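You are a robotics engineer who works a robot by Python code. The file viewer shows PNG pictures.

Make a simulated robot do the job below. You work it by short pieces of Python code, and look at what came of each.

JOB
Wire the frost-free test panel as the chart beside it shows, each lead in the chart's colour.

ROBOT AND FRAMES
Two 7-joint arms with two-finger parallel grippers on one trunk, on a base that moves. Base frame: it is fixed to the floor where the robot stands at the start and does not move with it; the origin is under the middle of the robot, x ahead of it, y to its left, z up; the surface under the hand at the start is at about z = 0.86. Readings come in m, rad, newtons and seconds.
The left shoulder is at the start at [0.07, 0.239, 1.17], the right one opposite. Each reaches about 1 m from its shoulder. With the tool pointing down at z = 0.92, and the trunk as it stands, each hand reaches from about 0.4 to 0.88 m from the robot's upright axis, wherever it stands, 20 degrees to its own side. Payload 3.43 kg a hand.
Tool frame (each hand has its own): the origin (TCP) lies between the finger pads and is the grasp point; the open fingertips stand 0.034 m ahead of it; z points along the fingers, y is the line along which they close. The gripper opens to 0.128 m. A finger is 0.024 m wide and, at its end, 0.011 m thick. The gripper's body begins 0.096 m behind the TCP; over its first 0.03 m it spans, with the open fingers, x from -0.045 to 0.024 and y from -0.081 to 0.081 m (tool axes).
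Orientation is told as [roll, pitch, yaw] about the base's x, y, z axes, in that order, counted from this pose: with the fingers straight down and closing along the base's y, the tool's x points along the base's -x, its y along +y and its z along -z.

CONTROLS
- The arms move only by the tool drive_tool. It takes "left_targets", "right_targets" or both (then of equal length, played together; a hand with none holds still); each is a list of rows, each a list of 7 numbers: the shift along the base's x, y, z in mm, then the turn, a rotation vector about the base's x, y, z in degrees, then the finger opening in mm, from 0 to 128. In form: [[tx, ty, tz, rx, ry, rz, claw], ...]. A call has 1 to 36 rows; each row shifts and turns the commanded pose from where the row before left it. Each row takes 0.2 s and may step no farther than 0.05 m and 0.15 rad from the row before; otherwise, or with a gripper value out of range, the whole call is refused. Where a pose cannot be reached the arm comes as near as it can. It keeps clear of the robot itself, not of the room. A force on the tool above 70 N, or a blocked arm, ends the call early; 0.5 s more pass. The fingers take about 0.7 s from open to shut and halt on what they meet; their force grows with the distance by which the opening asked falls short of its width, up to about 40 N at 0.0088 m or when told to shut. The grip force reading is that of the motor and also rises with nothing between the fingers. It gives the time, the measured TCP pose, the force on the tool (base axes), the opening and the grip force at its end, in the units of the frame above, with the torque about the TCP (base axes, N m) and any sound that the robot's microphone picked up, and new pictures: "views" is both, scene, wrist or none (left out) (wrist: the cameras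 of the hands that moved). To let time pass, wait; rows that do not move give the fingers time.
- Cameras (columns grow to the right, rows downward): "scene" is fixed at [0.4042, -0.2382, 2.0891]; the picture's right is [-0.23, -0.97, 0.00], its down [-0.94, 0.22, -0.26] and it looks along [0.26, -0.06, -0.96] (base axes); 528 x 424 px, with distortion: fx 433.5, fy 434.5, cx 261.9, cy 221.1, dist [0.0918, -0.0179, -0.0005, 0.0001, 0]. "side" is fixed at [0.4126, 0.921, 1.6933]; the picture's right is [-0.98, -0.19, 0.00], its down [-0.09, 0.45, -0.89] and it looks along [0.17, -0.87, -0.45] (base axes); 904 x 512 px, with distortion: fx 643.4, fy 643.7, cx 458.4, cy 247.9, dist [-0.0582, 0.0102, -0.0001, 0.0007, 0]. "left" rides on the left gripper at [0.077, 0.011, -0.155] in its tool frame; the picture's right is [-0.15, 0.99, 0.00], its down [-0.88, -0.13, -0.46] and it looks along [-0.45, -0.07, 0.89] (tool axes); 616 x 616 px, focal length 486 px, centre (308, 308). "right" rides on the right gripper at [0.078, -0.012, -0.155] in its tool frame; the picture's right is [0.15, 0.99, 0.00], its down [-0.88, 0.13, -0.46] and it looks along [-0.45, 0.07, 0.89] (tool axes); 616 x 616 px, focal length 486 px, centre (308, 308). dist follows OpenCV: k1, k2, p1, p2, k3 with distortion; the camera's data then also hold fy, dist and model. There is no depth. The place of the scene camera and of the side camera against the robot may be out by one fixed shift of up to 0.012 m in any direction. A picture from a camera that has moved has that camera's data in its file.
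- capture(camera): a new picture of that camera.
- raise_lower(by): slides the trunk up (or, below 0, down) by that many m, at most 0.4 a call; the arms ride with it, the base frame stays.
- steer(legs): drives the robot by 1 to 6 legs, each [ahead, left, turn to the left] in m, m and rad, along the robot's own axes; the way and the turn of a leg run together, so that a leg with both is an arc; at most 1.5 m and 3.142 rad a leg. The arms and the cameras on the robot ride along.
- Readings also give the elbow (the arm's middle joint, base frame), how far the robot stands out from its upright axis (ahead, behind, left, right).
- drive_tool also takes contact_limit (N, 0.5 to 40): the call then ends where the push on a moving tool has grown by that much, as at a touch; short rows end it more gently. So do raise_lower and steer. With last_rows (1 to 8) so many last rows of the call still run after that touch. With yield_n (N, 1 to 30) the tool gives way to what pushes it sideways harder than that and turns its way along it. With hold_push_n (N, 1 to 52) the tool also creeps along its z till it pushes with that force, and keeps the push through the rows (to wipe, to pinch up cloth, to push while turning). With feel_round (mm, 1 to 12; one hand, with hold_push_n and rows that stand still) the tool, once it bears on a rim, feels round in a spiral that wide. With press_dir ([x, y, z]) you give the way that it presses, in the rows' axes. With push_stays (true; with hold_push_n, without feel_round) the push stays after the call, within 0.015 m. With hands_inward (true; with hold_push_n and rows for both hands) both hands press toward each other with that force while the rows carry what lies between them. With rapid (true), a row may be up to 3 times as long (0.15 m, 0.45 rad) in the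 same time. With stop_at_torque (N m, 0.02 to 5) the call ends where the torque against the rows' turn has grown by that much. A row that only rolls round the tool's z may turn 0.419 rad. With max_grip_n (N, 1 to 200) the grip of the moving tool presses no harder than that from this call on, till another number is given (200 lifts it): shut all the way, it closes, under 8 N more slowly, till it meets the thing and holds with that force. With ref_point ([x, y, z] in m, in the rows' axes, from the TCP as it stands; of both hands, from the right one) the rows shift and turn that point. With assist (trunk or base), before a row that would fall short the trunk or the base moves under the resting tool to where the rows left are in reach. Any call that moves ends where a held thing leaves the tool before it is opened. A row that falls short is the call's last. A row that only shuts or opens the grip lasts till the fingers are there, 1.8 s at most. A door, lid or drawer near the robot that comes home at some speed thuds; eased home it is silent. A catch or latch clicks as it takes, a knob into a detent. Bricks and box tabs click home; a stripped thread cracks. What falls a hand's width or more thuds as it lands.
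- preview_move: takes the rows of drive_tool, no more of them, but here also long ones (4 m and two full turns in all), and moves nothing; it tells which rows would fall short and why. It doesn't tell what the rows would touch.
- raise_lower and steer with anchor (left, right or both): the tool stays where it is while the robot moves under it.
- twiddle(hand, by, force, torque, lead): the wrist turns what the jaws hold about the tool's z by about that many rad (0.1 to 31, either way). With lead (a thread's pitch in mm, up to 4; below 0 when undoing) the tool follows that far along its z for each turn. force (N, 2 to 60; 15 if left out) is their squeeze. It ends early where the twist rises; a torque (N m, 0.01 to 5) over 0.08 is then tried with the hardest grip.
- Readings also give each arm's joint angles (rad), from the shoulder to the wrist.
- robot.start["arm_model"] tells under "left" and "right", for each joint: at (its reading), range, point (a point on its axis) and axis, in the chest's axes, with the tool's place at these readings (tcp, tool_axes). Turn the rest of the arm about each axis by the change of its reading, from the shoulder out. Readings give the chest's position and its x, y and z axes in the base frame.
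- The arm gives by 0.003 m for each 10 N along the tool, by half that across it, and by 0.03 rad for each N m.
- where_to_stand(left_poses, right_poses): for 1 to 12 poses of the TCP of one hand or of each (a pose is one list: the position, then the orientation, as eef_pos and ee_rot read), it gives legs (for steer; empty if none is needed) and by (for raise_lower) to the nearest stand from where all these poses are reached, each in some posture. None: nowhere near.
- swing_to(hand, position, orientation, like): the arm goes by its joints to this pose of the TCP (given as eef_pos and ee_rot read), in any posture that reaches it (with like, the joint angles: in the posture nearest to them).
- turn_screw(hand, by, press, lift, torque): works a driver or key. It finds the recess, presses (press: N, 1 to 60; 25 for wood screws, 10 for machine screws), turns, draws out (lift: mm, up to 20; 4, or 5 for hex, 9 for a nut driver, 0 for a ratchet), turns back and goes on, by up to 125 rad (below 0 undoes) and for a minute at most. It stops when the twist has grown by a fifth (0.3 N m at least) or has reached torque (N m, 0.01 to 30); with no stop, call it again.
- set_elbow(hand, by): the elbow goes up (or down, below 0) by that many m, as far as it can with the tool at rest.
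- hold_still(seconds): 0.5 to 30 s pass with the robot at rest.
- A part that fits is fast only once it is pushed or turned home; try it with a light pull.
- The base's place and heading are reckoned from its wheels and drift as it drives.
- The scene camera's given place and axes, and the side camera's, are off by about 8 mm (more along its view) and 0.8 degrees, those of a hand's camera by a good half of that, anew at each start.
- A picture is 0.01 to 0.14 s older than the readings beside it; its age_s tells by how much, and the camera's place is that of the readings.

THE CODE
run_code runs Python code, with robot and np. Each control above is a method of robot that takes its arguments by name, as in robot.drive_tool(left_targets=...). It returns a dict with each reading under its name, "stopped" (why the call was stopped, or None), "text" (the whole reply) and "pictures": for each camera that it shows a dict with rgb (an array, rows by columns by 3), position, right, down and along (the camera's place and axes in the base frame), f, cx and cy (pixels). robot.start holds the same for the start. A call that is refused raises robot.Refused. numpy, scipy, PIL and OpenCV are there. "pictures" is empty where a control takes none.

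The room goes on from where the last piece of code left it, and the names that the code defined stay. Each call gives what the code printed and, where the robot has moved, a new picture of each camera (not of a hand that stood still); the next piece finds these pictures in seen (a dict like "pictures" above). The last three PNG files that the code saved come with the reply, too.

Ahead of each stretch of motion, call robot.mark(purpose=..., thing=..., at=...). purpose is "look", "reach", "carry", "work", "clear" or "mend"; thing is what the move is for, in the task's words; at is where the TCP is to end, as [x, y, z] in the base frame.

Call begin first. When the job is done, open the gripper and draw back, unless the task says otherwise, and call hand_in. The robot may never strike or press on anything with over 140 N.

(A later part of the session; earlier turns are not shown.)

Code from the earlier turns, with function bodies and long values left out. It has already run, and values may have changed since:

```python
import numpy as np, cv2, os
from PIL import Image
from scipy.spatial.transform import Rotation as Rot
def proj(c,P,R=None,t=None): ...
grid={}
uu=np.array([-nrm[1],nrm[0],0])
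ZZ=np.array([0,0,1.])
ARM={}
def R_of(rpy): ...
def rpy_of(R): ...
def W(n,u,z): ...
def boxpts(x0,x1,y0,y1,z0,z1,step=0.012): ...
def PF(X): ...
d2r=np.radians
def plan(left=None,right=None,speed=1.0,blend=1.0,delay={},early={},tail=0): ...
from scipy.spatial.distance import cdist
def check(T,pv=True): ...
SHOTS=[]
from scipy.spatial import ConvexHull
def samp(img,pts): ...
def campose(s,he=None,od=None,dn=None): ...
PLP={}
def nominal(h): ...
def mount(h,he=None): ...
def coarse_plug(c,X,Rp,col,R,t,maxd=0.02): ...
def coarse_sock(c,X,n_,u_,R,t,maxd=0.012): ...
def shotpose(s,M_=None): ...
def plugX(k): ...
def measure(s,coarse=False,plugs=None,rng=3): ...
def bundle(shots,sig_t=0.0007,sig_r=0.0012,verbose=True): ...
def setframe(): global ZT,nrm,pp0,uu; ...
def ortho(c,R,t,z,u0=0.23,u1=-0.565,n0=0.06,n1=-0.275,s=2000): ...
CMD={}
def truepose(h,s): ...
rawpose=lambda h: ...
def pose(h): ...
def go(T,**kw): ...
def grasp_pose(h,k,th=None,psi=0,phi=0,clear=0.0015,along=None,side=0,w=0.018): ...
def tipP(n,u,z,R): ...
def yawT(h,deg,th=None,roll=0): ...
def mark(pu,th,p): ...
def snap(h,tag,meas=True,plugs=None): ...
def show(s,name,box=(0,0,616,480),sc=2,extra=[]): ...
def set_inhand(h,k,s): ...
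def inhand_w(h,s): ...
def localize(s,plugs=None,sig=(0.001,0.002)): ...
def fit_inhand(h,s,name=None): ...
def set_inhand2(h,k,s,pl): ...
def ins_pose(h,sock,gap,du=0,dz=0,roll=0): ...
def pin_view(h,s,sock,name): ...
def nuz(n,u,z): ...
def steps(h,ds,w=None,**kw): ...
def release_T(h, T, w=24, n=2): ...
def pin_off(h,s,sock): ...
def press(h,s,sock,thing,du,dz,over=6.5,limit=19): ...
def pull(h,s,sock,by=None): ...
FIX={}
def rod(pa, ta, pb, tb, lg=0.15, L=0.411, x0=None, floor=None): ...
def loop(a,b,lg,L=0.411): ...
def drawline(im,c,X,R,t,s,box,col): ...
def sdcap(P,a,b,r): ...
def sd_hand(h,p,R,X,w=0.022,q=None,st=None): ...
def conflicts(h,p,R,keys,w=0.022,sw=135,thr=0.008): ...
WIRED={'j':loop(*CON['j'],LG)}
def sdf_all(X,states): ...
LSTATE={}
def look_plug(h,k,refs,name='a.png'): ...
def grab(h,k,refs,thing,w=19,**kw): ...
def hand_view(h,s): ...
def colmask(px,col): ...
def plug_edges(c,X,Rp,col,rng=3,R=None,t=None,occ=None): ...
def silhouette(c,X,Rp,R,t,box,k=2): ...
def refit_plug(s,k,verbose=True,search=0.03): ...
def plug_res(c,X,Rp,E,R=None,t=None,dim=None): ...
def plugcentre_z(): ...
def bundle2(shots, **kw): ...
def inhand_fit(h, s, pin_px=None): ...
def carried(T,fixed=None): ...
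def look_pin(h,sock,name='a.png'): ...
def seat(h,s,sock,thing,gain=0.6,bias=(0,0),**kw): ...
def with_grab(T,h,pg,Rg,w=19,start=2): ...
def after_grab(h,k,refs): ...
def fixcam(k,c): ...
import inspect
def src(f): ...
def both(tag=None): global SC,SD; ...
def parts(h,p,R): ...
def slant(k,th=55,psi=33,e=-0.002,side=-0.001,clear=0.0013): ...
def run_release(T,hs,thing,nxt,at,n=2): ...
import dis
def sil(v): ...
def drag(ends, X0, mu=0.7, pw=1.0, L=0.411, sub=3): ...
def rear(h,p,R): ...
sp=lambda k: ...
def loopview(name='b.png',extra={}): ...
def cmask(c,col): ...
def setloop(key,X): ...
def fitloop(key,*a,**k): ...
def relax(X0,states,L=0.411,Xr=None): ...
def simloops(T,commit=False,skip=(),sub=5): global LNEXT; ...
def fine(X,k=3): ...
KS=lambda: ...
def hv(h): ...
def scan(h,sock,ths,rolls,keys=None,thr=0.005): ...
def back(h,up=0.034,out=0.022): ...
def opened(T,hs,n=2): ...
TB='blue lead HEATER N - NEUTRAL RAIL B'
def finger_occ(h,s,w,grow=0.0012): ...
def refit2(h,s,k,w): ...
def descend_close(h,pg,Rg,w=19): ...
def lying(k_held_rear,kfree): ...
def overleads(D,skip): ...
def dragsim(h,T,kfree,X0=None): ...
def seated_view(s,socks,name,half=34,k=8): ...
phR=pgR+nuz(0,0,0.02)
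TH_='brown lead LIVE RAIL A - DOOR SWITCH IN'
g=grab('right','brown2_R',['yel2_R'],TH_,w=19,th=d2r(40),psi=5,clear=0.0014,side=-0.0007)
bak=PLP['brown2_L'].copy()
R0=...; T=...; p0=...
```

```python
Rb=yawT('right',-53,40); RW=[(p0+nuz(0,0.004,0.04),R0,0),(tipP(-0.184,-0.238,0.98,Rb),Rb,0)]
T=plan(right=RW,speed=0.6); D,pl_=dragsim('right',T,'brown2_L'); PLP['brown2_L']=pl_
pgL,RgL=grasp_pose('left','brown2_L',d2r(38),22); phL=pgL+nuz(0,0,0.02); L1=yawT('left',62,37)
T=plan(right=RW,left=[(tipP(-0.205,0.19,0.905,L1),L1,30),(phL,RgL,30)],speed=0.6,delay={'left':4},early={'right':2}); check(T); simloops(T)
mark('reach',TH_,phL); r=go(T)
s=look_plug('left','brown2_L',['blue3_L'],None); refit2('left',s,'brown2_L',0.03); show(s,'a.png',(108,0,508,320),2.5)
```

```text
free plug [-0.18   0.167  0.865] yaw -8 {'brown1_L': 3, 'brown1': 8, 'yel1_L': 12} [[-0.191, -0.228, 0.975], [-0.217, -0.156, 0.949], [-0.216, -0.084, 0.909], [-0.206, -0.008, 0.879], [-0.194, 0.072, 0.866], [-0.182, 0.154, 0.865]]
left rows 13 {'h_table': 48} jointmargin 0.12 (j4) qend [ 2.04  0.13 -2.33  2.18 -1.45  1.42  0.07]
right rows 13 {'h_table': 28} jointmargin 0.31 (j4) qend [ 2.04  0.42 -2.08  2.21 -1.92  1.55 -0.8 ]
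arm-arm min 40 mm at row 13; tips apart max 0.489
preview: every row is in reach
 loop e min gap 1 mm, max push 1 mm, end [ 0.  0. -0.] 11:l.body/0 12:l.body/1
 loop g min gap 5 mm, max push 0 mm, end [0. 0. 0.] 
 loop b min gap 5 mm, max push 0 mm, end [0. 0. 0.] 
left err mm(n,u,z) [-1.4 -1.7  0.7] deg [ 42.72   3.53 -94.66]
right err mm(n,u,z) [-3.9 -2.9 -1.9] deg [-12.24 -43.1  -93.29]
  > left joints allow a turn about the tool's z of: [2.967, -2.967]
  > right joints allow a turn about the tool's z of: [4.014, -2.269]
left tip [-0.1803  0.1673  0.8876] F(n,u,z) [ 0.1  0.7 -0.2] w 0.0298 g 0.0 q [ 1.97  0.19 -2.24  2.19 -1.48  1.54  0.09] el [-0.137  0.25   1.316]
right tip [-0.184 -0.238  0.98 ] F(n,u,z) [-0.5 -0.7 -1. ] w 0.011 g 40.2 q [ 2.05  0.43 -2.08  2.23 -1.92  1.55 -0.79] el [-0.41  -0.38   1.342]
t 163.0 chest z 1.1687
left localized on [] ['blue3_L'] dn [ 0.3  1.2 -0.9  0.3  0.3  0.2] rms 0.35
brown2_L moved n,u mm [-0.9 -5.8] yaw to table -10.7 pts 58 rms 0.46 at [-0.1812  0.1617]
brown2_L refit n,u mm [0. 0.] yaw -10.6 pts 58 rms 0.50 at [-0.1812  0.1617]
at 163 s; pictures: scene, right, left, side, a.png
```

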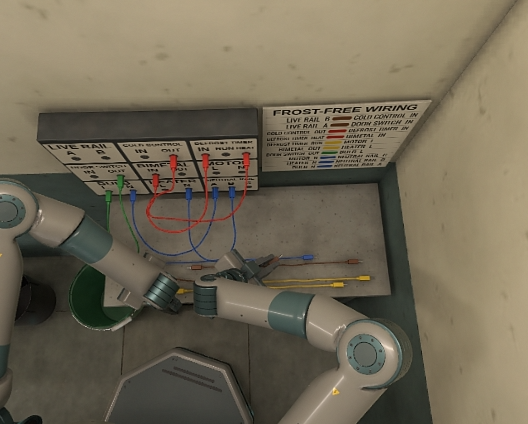

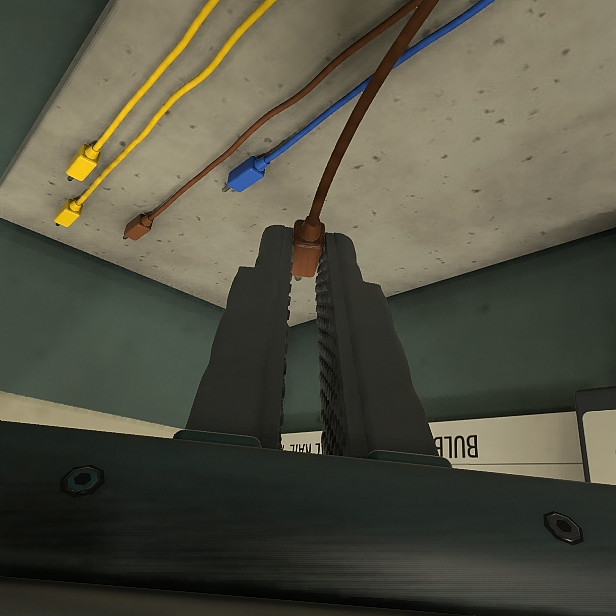

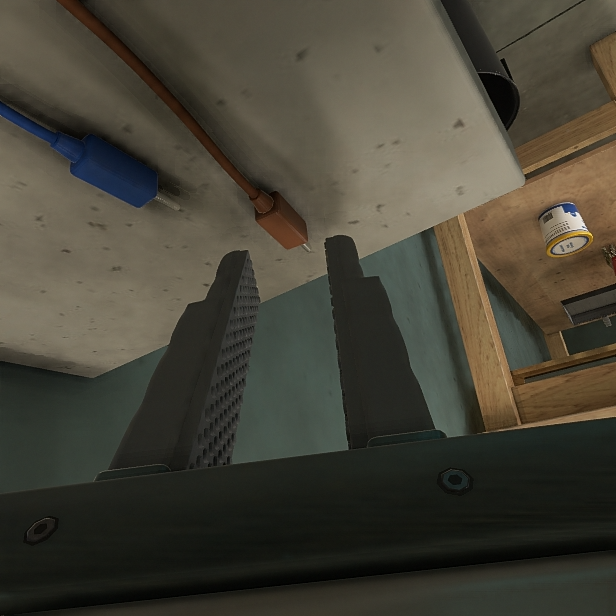

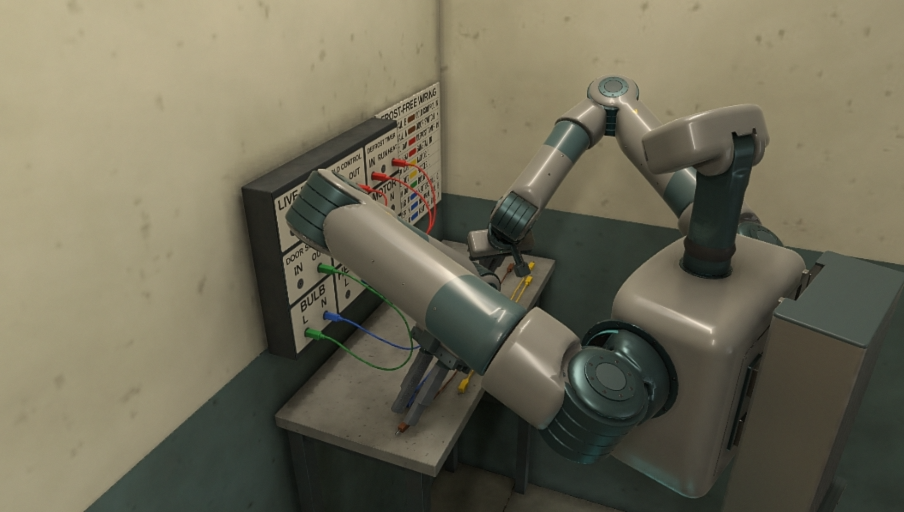

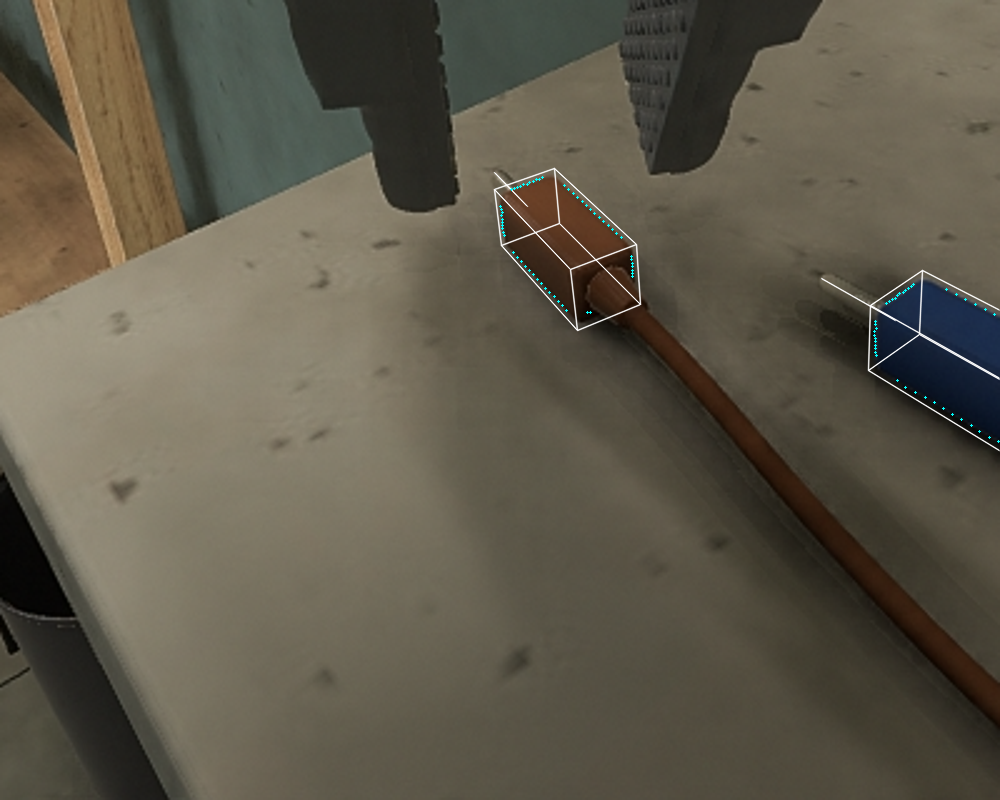

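```python
def gl(co):
    o={i.argval for i in dis.get_instructions(co) if i.opname=='LOAD_GLOBAL'}
    for c_ in co.co_consts:
        if hasattr(c_,'co_code'): o|=gl(c_)
    return o
USEDG={}
for k_,fn in list(globals().items()):
    if hasattr(fn,'__code__') and fn.__code__.co_filename.startswith('code'):
        for x in gl(fn.__code__):
            if x in globals() and not callable(globals()[x]) and not inspect.ismodule(globals()[x]): USEDG.setdefault(x,[]).append(k_)
print({k:v[:4] for k,v in USEDG.items()})
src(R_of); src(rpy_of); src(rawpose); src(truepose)
```

```text
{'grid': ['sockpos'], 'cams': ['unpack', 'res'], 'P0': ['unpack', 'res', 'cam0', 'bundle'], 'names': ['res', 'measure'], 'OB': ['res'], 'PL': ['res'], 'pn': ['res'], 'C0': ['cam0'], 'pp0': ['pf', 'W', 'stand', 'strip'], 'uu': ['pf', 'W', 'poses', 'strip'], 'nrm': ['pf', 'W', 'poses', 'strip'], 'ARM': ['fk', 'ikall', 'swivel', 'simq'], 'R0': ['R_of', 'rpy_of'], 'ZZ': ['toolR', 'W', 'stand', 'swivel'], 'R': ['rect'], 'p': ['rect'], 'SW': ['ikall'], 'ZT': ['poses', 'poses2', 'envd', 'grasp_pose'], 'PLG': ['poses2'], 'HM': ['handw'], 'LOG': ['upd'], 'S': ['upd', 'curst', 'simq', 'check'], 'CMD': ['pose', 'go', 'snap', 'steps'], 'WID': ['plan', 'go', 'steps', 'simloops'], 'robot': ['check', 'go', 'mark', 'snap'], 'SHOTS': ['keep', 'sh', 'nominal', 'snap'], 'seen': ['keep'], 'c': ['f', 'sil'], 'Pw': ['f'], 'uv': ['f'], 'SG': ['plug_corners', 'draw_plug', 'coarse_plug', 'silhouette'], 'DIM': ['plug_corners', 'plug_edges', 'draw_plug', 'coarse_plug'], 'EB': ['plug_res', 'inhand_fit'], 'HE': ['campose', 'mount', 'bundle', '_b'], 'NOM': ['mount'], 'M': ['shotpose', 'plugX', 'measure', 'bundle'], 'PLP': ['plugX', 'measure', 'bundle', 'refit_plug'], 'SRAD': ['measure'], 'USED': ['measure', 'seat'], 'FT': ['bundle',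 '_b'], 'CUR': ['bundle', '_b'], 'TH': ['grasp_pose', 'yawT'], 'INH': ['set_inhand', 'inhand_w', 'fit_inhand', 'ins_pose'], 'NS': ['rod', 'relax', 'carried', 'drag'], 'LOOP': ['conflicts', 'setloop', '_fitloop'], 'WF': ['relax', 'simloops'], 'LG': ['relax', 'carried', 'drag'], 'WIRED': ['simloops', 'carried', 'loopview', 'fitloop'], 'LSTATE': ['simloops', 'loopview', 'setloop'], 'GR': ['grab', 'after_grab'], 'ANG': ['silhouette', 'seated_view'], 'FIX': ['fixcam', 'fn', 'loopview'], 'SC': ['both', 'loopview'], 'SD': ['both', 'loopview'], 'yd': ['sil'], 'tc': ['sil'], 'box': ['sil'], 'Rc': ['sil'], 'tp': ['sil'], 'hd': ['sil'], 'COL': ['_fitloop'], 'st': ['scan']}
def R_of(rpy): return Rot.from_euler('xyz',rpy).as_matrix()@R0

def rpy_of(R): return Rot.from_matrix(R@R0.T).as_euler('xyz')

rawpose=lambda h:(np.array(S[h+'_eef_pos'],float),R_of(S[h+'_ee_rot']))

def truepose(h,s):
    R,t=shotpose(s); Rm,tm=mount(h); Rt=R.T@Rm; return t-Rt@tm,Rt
at 163 s; pictures: none, as the robot has not moved
```

```python
R0=np.diag([-1.,1,-1]); s['pose']=rawpose('left')
for h in ARM: print(h,np.round(np.degrees(Rot.from_matrix(rawpose(h)[1]@CMD[h][1].T).as_rotvec()),2))
assert all(np.linalg.norm(Rot.from_matrix(rawpose(h)[1]@CMD[h][1].T).as_rotvec())<0.02 for h in ARM)
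g=grab('left','brown2_L',['blue3_L'],TH_,w=26,th=d2r(38),psi=18,clear=0.0012,along=0.0016)
inhand_fit('left',g); Image.fromarray(hand_view('left',g)).save('a.png')
both(); loopview('b.png')
```

```text
left [ 0.   -0.01  0.03]
right [0.29 0.34 0.28]
clear {'panel': 157, 'wall': 212, 'rwall': 526, 'table': 27}
left err mm(n,u,z) [-2.  -1.4  3.4] deg [ 0.37 -0.07  0.22]
  > left joints allow a turn about the tool's z of: [3.142, -2.967]
left tip [-0.1809  0.1633  0.8673] F(n,u,z) [-0.2  0.2  0.5] w 0.0107 g 40.1 q [ 1.93  0.17 -2.25  2.16 -1.49  1.54  0.13] el [-0.131  0.239  1.298]
t 165.1 chest z 1.1687
left localized on [] ['blue3_L'] dn [ 0.2  0.5 -0.1  0.2  0.  -0.1] rms 0.30
in hand left [0.003  0.     0.0366] 38.38859862590089
left front edge off 0.89 px -> along 0.29 up 0.27 mm
at 166 s; pictures: scene, left, side, a.png, b.png
```

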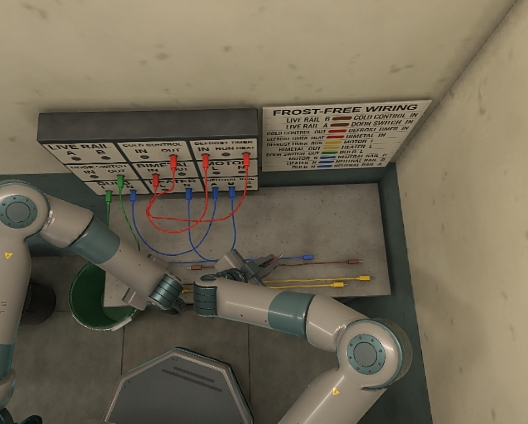

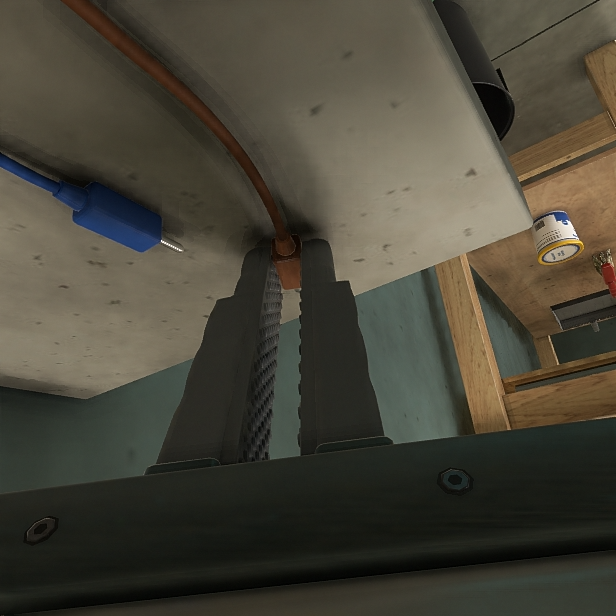

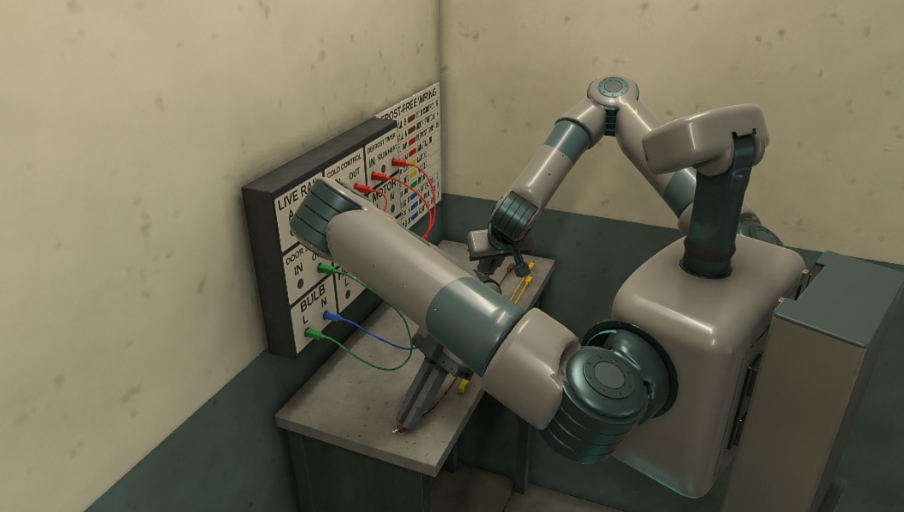

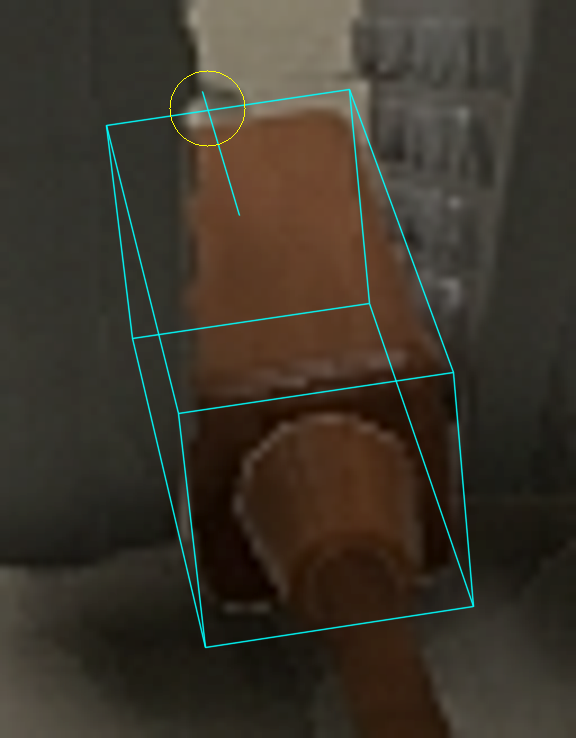

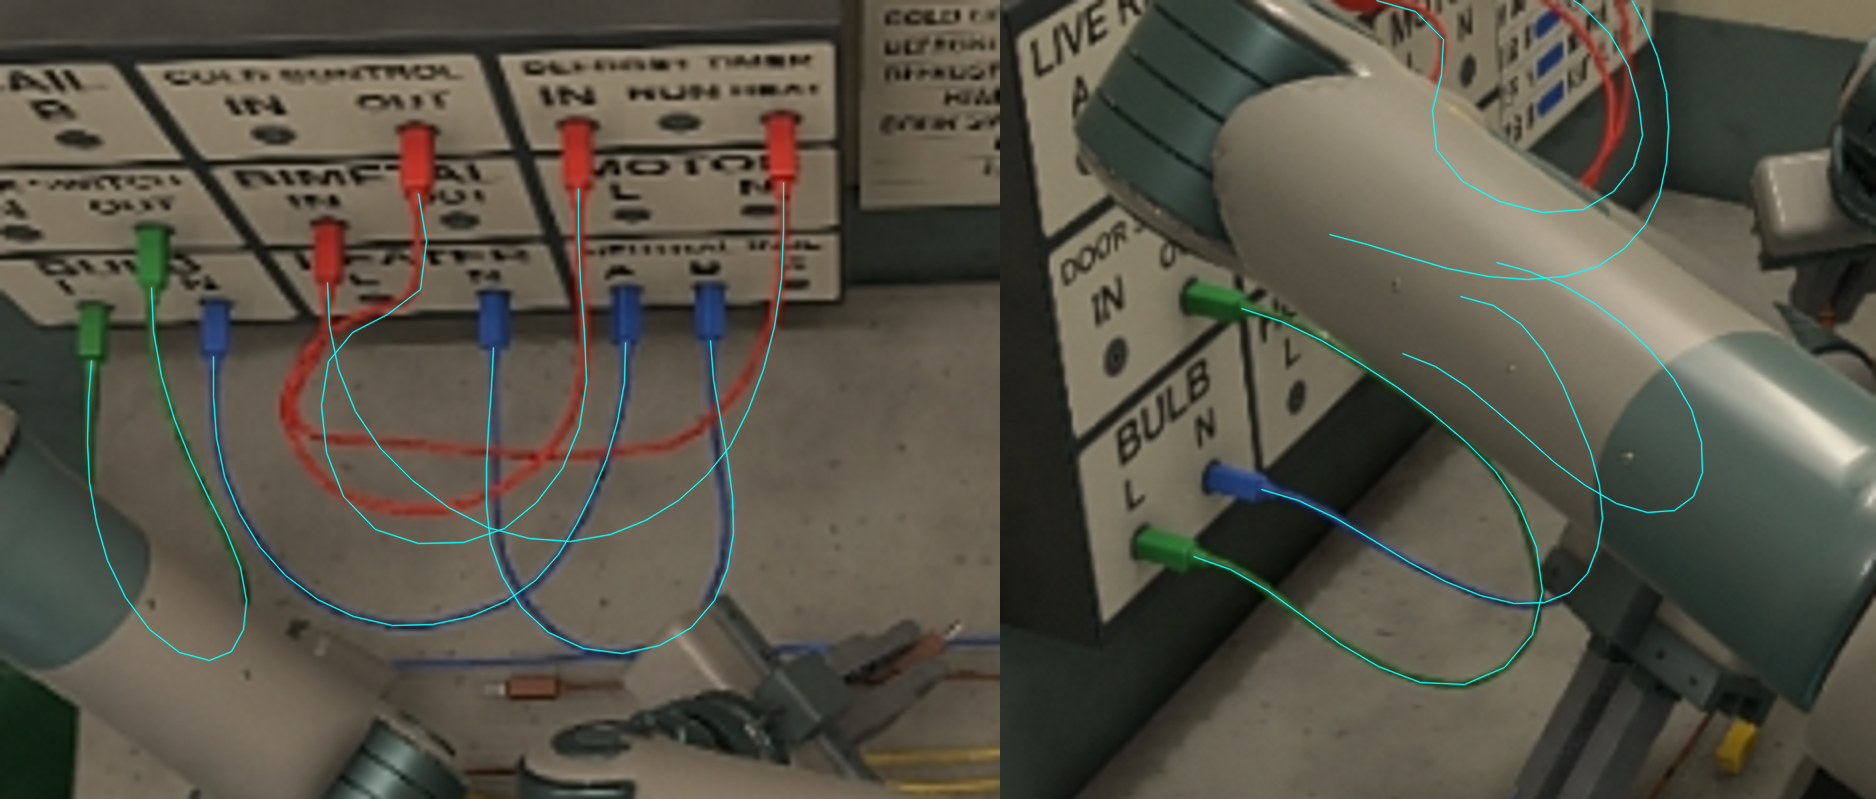

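```python
V=[(SC,*FIX['scene']),(SD,*FIX['side'])]
csc=lambda P:np.array(P)/5+[90,130]; csd=lambda P:(np.array(P)-[1000,0])/(800/210)+[270,190]
fitloop('g',V,[(*V[0],csc([(328,300),(303,365),(287,410),(300,437),(400,442),(500,452),(600,455),(670,443),(725,405),(765,340),(780,260)])),(*V[1],csd([(1392,272),(1425,303),(1570,15),(1610,55),(1624,100),(1612,150)]))],its=8,maxd=0.004,wb=0.7)
fitloop('j',V,[(*V[0],csc([(418,280),(380,305),(320,335),(285,400),(300,460),(350,500),(420,511),(490,495),(550,450),(580,390),(583,300)])),(*V[1],csd([(1440,45),(1530,5),(1585,55),(1608,105),(1608,150),(1590,180)]))],its=8,maxd=0.004,wb=0.7)
loopview('b.png')
for k in 'gj': print(k,np.round(PF(WIRED[k])[::2],3).tolist())
scan('left','DS_IN',(38,),(-20,0,20)); scan('right','LR_A',(40,),(0,15,30))
```

```text
g moved up to 46 mm; out to n -0.115, low z 1.097, u -0.183..0.050
j moved up to 23 mm; out to n -0.146, low z 1.148, u -0.098..0.039
g [[-0.028, 0.03, 1.126], [-0.067, 0.042, 1.121], [-0.099, 0.043, 1.102], [-0.099, 0.002, 1.097], [-0.105, -0.038, 1.101], [-0.111, -0.078, 1.111], [-0.115, -0.116, 1.125], [-0.104, -0.15, 1.144], [-0.073, -0.172, 1.16], [-0.051, -0.181, 1.193], [-0.028, -0.183, 1.226]]
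j [[-0.028, -0.03, 1.226], [-0.066, -0.028, 1.216], [-0.073, 0.007, 1.197], [-0.088, 0.035, 1.172], [-0.122, 0.032, 1.152], [-0.143, -0.002, 1.15], [-0.146, -0.041, 1.159], [-0.132, -0.076, 1.176], [-0.101, -0.095, 1.193], [-0.067, -0.097, 1.216], [-0.028, -0.098, 1.226]]
DS_IN l 38 -20 [0.25] 
DS_IN l 38 0 [0.34] 
DS_IN l 38 20 [0.4] 
LR_A r 40 0 [0.23 0.43] 
LR_A r 40 15 [0.34 0.38] 
LR_A r 40 30 [0.45 0.33]
at 166 s; pictures: b.png
```

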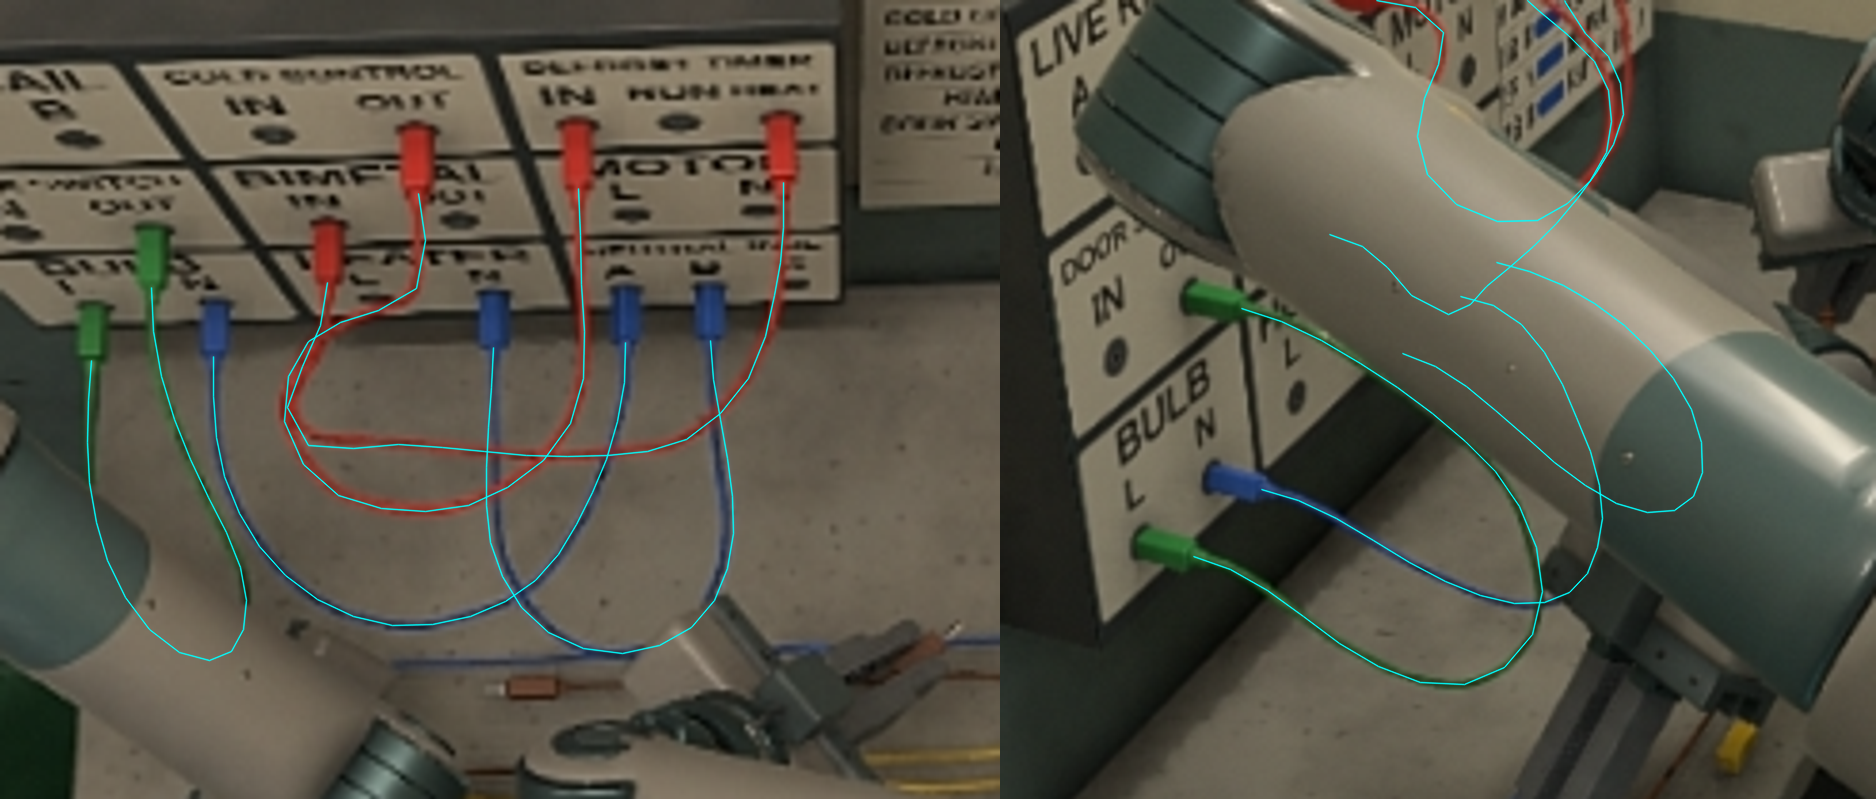

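```python
pA,RA=ins_pose('left','DS_IN',0.006,roll=-5)
L1=yawT('left',62,34); L2=yawT('left',48,30); L3=yawT('left',15,35,-3)
LW=[(tipP(-0.198,0.178,0.94,L1),L1,0),(tipP(-0.195,0.185,1.06,L2),L2,0),(tipP(-0.11,0.178,1.125,L3),L3,0),(pA,RA,0)]
Ra=yawT('right',-40,38,0); Rb=yawT('right',-18,38,12); Rc=yawT('right',-3,40,25)
RW=[(tipP(-0.195,-0.19,1.07,Ra),Ra,0),(tipP(-0.175,-0.11,1.21,Rb),Rb,0),(tipP(-0.085,-0.005,1.265,Rc),Rc,0)]
T=plan(left=LW,right=RW,speed=0.9); check(T); simloops(T); Xc=carried(T); print(np.round(PF(Xc)[::4],3).tolist())
```

```text
left rows 14 {'h_panel': 45, 'h_table': 29} jointmargin 0.18 (j4) qend [ 2.3   0.82 -1.94  2.24 -1.75  1.45 -1.37]
right rows 14 {} jointmargin 0.25 (j4) qend [ 2.18  0.43 -1.56  1.84 -1.51  1.06 -1.72]
arm-arm min 34 mm at row 0; tips apart max 0.412
preview: every row is in reach
 loop e min gap 1 mm, max push 0 mm, end [-0.  1.  0.] 2:l.body/0
 carried cable: height over table [6, 19, 47, 80, 113, 146, 178, 198, 215, 229, 239, 244, 247, 248, 249] max chord 0.394 {}
[[-0.048, 0.17, 1.126], [-0.127, 0.155, 1.112], [-0.189, 0.104, 1.115], [-0.206, 0.044, 1.164], [-0.169, 0.009, 1.227], [-0.097, -0.002, 1.261]]
at 166 s; pictures: scene, side
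```

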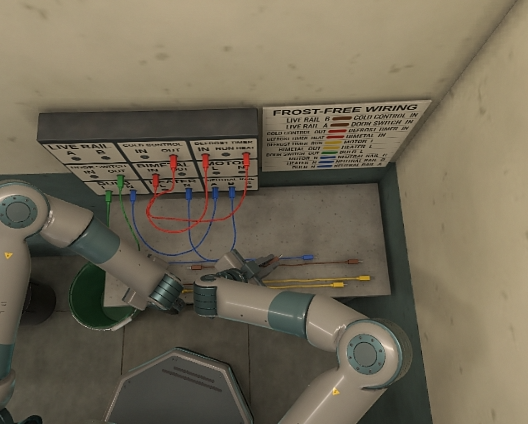

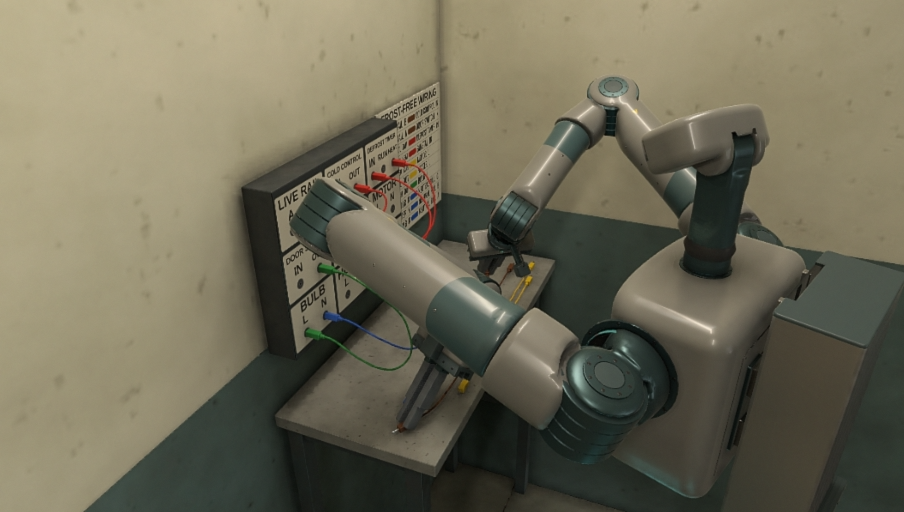

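```python
mark('carry',TH_,pA); r=go(T)
sL=look_pin('left','DS_IN','a.png')
```

```text
left err mm(n,u,z) [ 0.7  2.8 -1.2] deg [-0.17  0.42  0.09]
right err mm(n,u,z) [-1.5 -2.  -0.4] deg [-0.13  0.29  0.24]
  > left joints allow a turn about the tool's z of: [1.571, -4.363]
  > right joints allow a turn about the tool's z of: [5.76, -1.222]
left tip [-0.0336  0.1706  1.1296] F(n,u,z) [-0.  -0.3  0.2] w 0.0108 g 39.6 q [ 2.29  0.83 -1.91  2.25 -1.75  1.46 -1.36] el [-0.203  0.532  1.366]
right tip [-0.085 -0.005  1.265] F(n,u,z) [-0.4  0.5 -0.5] w 0.011 g 40.3 q [ 2.19  0.44 -1.56  1.85 -1.5   1.06 -1.72] el [-0.446 -0.369  1.404]
t 169.5 chest z 1.169
left localized on ['H_L'] [] dn [-0.1  0.4 -0.6  0.8  0.5  0.2] rms 0.30
left front edge off 1.33 px -> along 0.44 up 0.41 mm
left pin tip - socket (n,u,z) mm [-4.63  2.15 -2.13] axis yaw,pitch deg [-0.  -0.3] box [268 228 328 318]
at 170 s; pictures: scene, right, left, side, a.png
```

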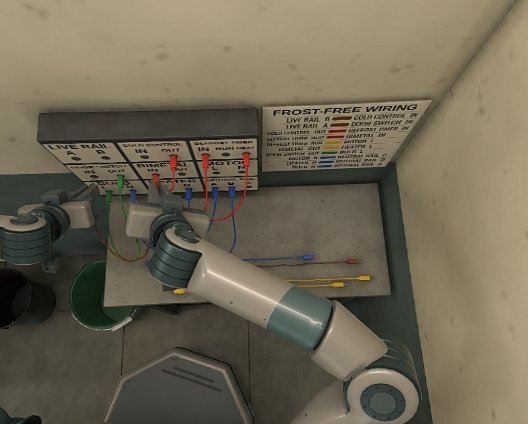

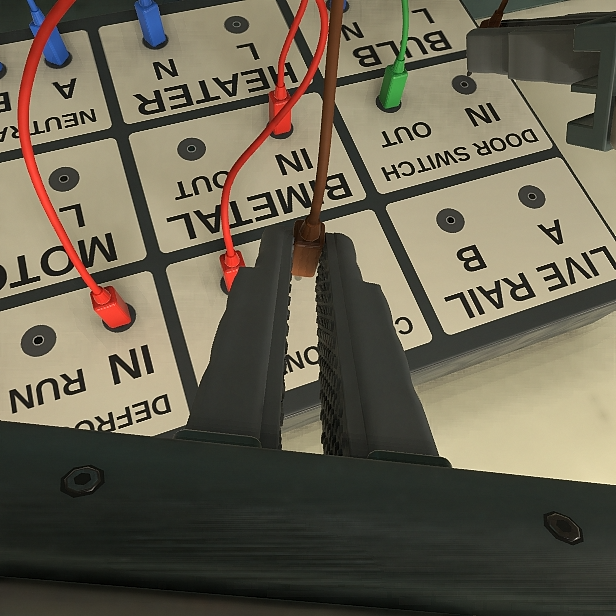

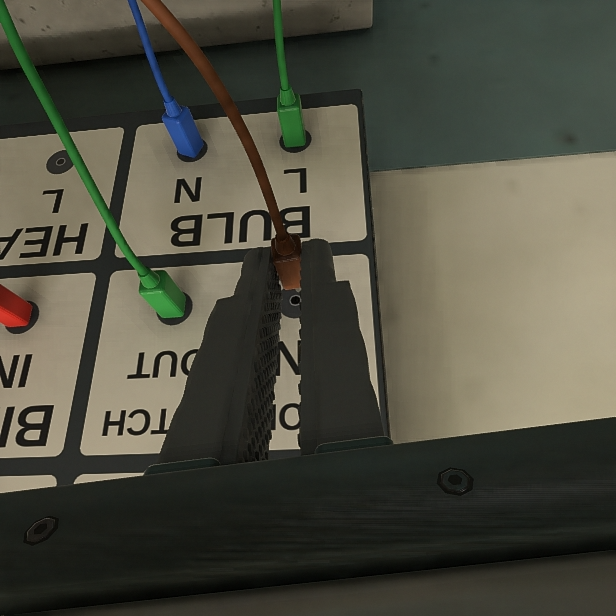

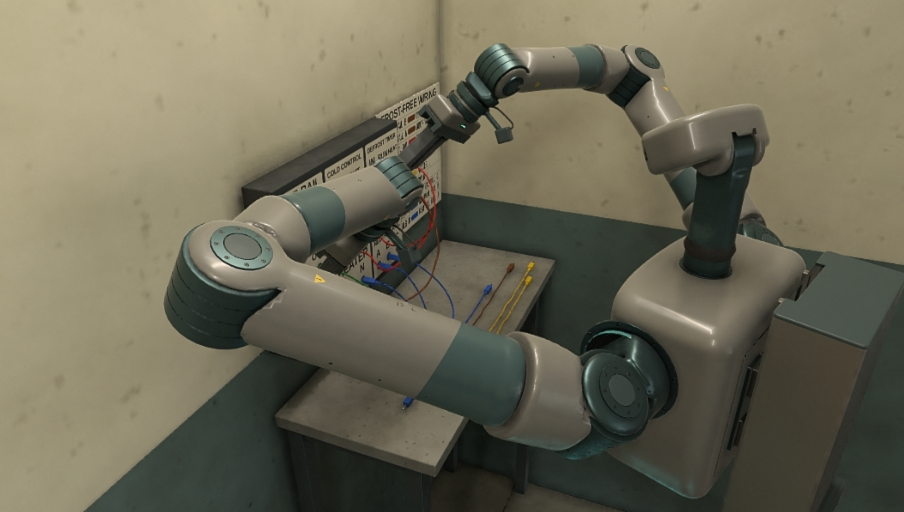

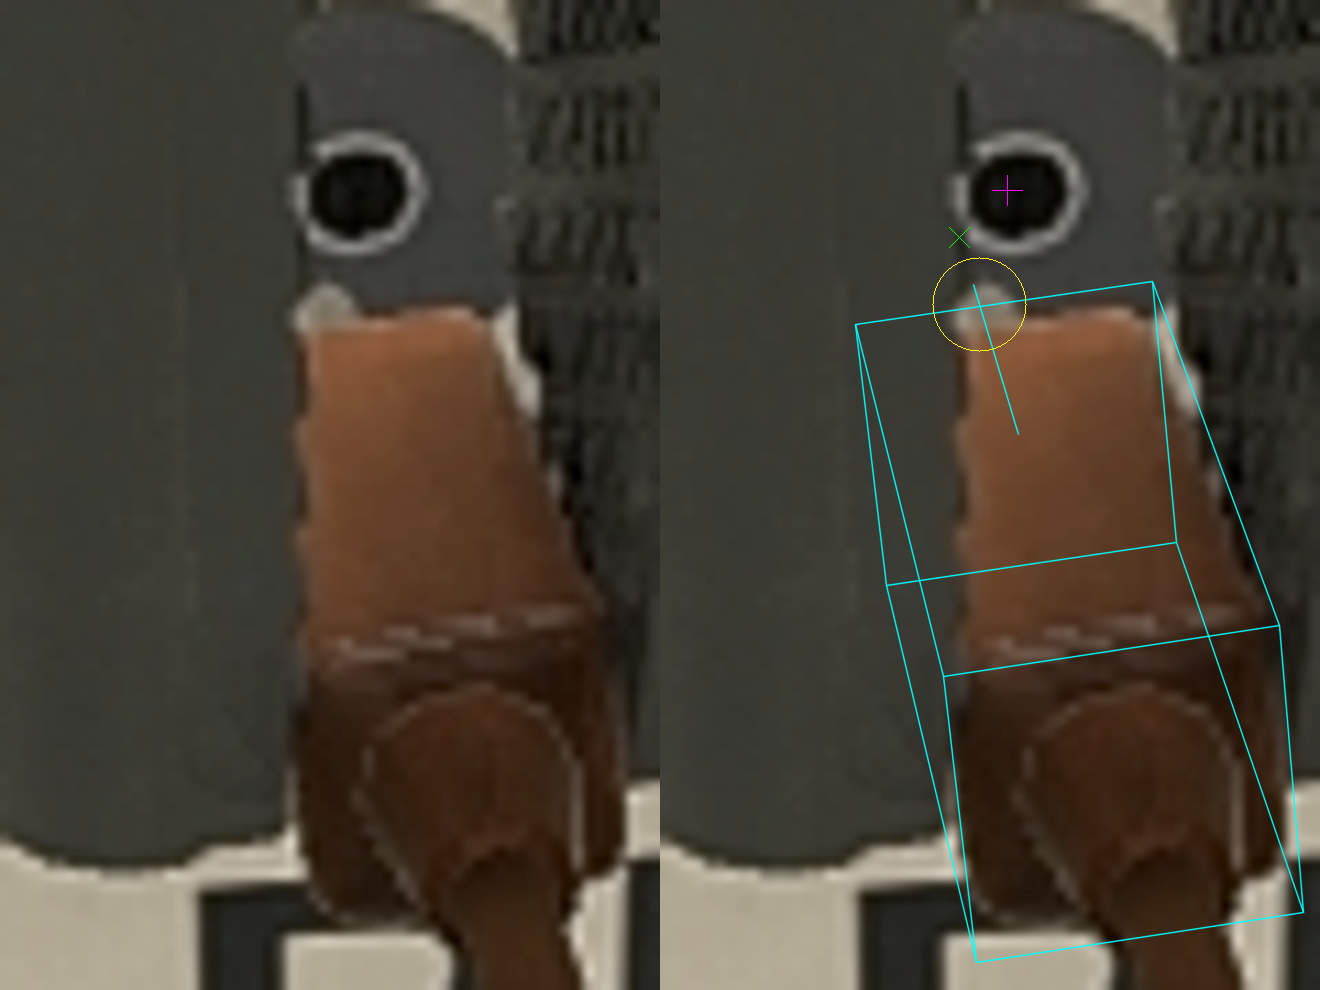

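```python
PS=4000; PU0,PZ1=0.215,1.315; PWd,PHt=int(0.43*PS),int(0.325*PS)
gu,gz=np.meshgrid(PU0-(np.arange(PWd)+.5)/PS,PZ1-(np.arange(PHt)+.5)/PS)
NP_=float(np.mean([sp(k)[0] for k in grid])); print('socket plane n',NP_)
GP=(W(NP_,0,0)+gu[...,None]*uu+gz[...,None]*ZZ).reshape(-1,3)
def handmask(h,s):
    Rm,tm=mount(h); im=np.zeros((616,616),np.uint8)
    for P in (boxpts(-.013,.013,-.033,.033,-.096,.036,0.05),boxpts(-.03,.03,-.2,.2,-.125,-.094,0.05)):
        P=P[(P-tm)@Rm[2]>0.005]; q=np.clip(proj(s['c'],P,Rm,tm),-3000,3000); cv2.fillConvexPoly(im,np.round(q[ConvexHull(q).vertices]).astype(np.int32),1)
    im[500:]=1
    px=s['c']['rgb'].astype(float); col=sum(colmask(px,k)>0.3 for k in ('red','gre','blu','bro'))+(colmask(px,'yel')>0.6)
    return cv2.dilate(((im>0)|(col>0)).astype(np.uint8),np.ones((7,7)))
def rectify(s):
    R,t=shotpose(s); q=proj(s['c'],GP,R,t).reshape(PHt,PWd,2).astype(np.float32)-0.5; z=((GP-t)@R[2]).reshape(PHt,PWd)
    gray=np.sqrt(s['c']['rgb'].astype(np.float32).mean(2)); im=cv2.remap(gray,q[...,0],q[...,1],cv2.INTER_CUBIC,borderValue=0)
    ok=cv2.remap(1-handmask(s['cam'],s).astype(np.float32),q[...,0],q[...,1],cv2.INTER_LINEAR,borderValue=0)>0.99; ok&=z>0.05
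    res=np.sqrt(np.abs(np.gradient(q[...,0],axis=1)*np.gradient(q[...,1],axis=0)-np.gradient(q[...,0],axis=0)*np.gradient(q[...,1],axis=1)))*PS/1000
    return im,ok,res
good=[s_ for s_ in SHOTS if s_['cam'] in ARM and len(s_.get('so',{}))>=4]; print(len(good),[(s_['cam'][0],s_['tag'],len(s_['so'])) for s_ in good])
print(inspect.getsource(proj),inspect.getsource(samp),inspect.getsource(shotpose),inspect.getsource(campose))
```

```text
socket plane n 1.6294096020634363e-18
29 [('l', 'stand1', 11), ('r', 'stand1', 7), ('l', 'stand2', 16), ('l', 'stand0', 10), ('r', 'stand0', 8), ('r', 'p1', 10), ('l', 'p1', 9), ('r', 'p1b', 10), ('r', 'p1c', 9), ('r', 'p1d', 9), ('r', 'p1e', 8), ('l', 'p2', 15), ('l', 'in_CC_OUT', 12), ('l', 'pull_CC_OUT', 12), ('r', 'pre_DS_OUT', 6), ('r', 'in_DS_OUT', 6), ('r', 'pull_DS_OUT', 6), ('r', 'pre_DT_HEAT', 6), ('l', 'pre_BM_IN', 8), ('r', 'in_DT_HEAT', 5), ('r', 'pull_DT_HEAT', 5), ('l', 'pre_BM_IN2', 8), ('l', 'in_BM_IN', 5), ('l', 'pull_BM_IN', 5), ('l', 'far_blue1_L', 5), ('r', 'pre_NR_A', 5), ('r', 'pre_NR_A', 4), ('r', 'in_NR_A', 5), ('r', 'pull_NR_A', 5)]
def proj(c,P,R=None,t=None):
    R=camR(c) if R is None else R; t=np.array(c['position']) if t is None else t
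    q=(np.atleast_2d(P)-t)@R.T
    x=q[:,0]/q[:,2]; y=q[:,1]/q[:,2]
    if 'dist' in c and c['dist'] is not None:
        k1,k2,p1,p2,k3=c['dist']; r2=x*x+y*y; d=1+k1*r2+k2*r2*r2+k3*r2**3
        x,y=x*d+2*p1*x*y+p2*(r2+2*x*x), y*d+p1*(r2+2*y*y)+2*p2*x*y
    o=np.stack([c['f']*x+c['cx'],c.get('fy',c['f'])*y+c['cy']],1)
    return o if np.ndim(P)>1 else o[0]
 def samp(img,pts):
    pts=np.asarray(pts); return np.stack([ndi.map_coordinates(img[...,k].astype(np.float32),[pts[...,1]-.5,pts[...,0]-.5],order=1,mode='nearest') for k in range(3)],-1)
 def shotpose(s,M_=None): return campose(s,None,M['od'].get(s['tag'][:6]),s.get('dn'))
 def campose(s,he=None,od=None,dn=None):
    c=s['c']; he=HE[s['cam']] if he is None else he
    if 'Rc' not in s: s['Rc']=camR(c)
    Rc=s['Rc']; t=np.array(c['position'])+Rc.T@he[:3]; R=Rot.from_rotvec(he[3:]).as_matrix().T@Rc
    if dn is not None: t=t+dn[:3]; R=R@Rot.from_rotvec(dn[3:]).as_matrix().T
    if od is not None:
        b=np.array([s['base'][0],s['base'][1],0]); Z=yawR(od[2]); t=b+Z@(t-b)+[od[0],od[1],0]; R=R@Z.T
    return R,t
at 170 s; pictures: none, as the robot has not moved
```

```python
use=[s_ for s_ in good if not s_['tag'].startswith(('stand0','stand1','in_','pull_','p1b','p1c','p1d'))]
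stack=[];wts=[]
for s_ in use:
    im,ok,rs=rectify(s_); 
    wh=cv2.GaussianBlur(cv2.dilate(np.where(ok,im,0).astype(np.float32),np.ones((61,61))),(0,0),20); n_=im/np.maximum(wh,1)
    stack.append(np.where(ok&(rs>0.7),n_,np.nan)); wts.append(rs)
stack=np.array(stack); wts=np.array(wts)
import warnings; warnings.simplefilter('ignore')
med=np.nanmedian(stack,0); w_=np.where(np.isnan(stack),0,wts**3*np.exp(-((np.nan_to_num(stack)-med)/0.15)**2)); MOS=(np.nan_to_num(stack)*w_).sum(0)/np.maximum(w_.sum(0),1e-9)
MOK=w_.sum(0)>0.05; MOS=np.nan_to_num(MOS).astype(np.float32)
Image.fromarray((MOS.clip(0,1)*255).astype(np.uint8)).resize((1290,975)).save('a.png'); print(len(use))
```

```text
12
at 170 s; pictures: a.png
```

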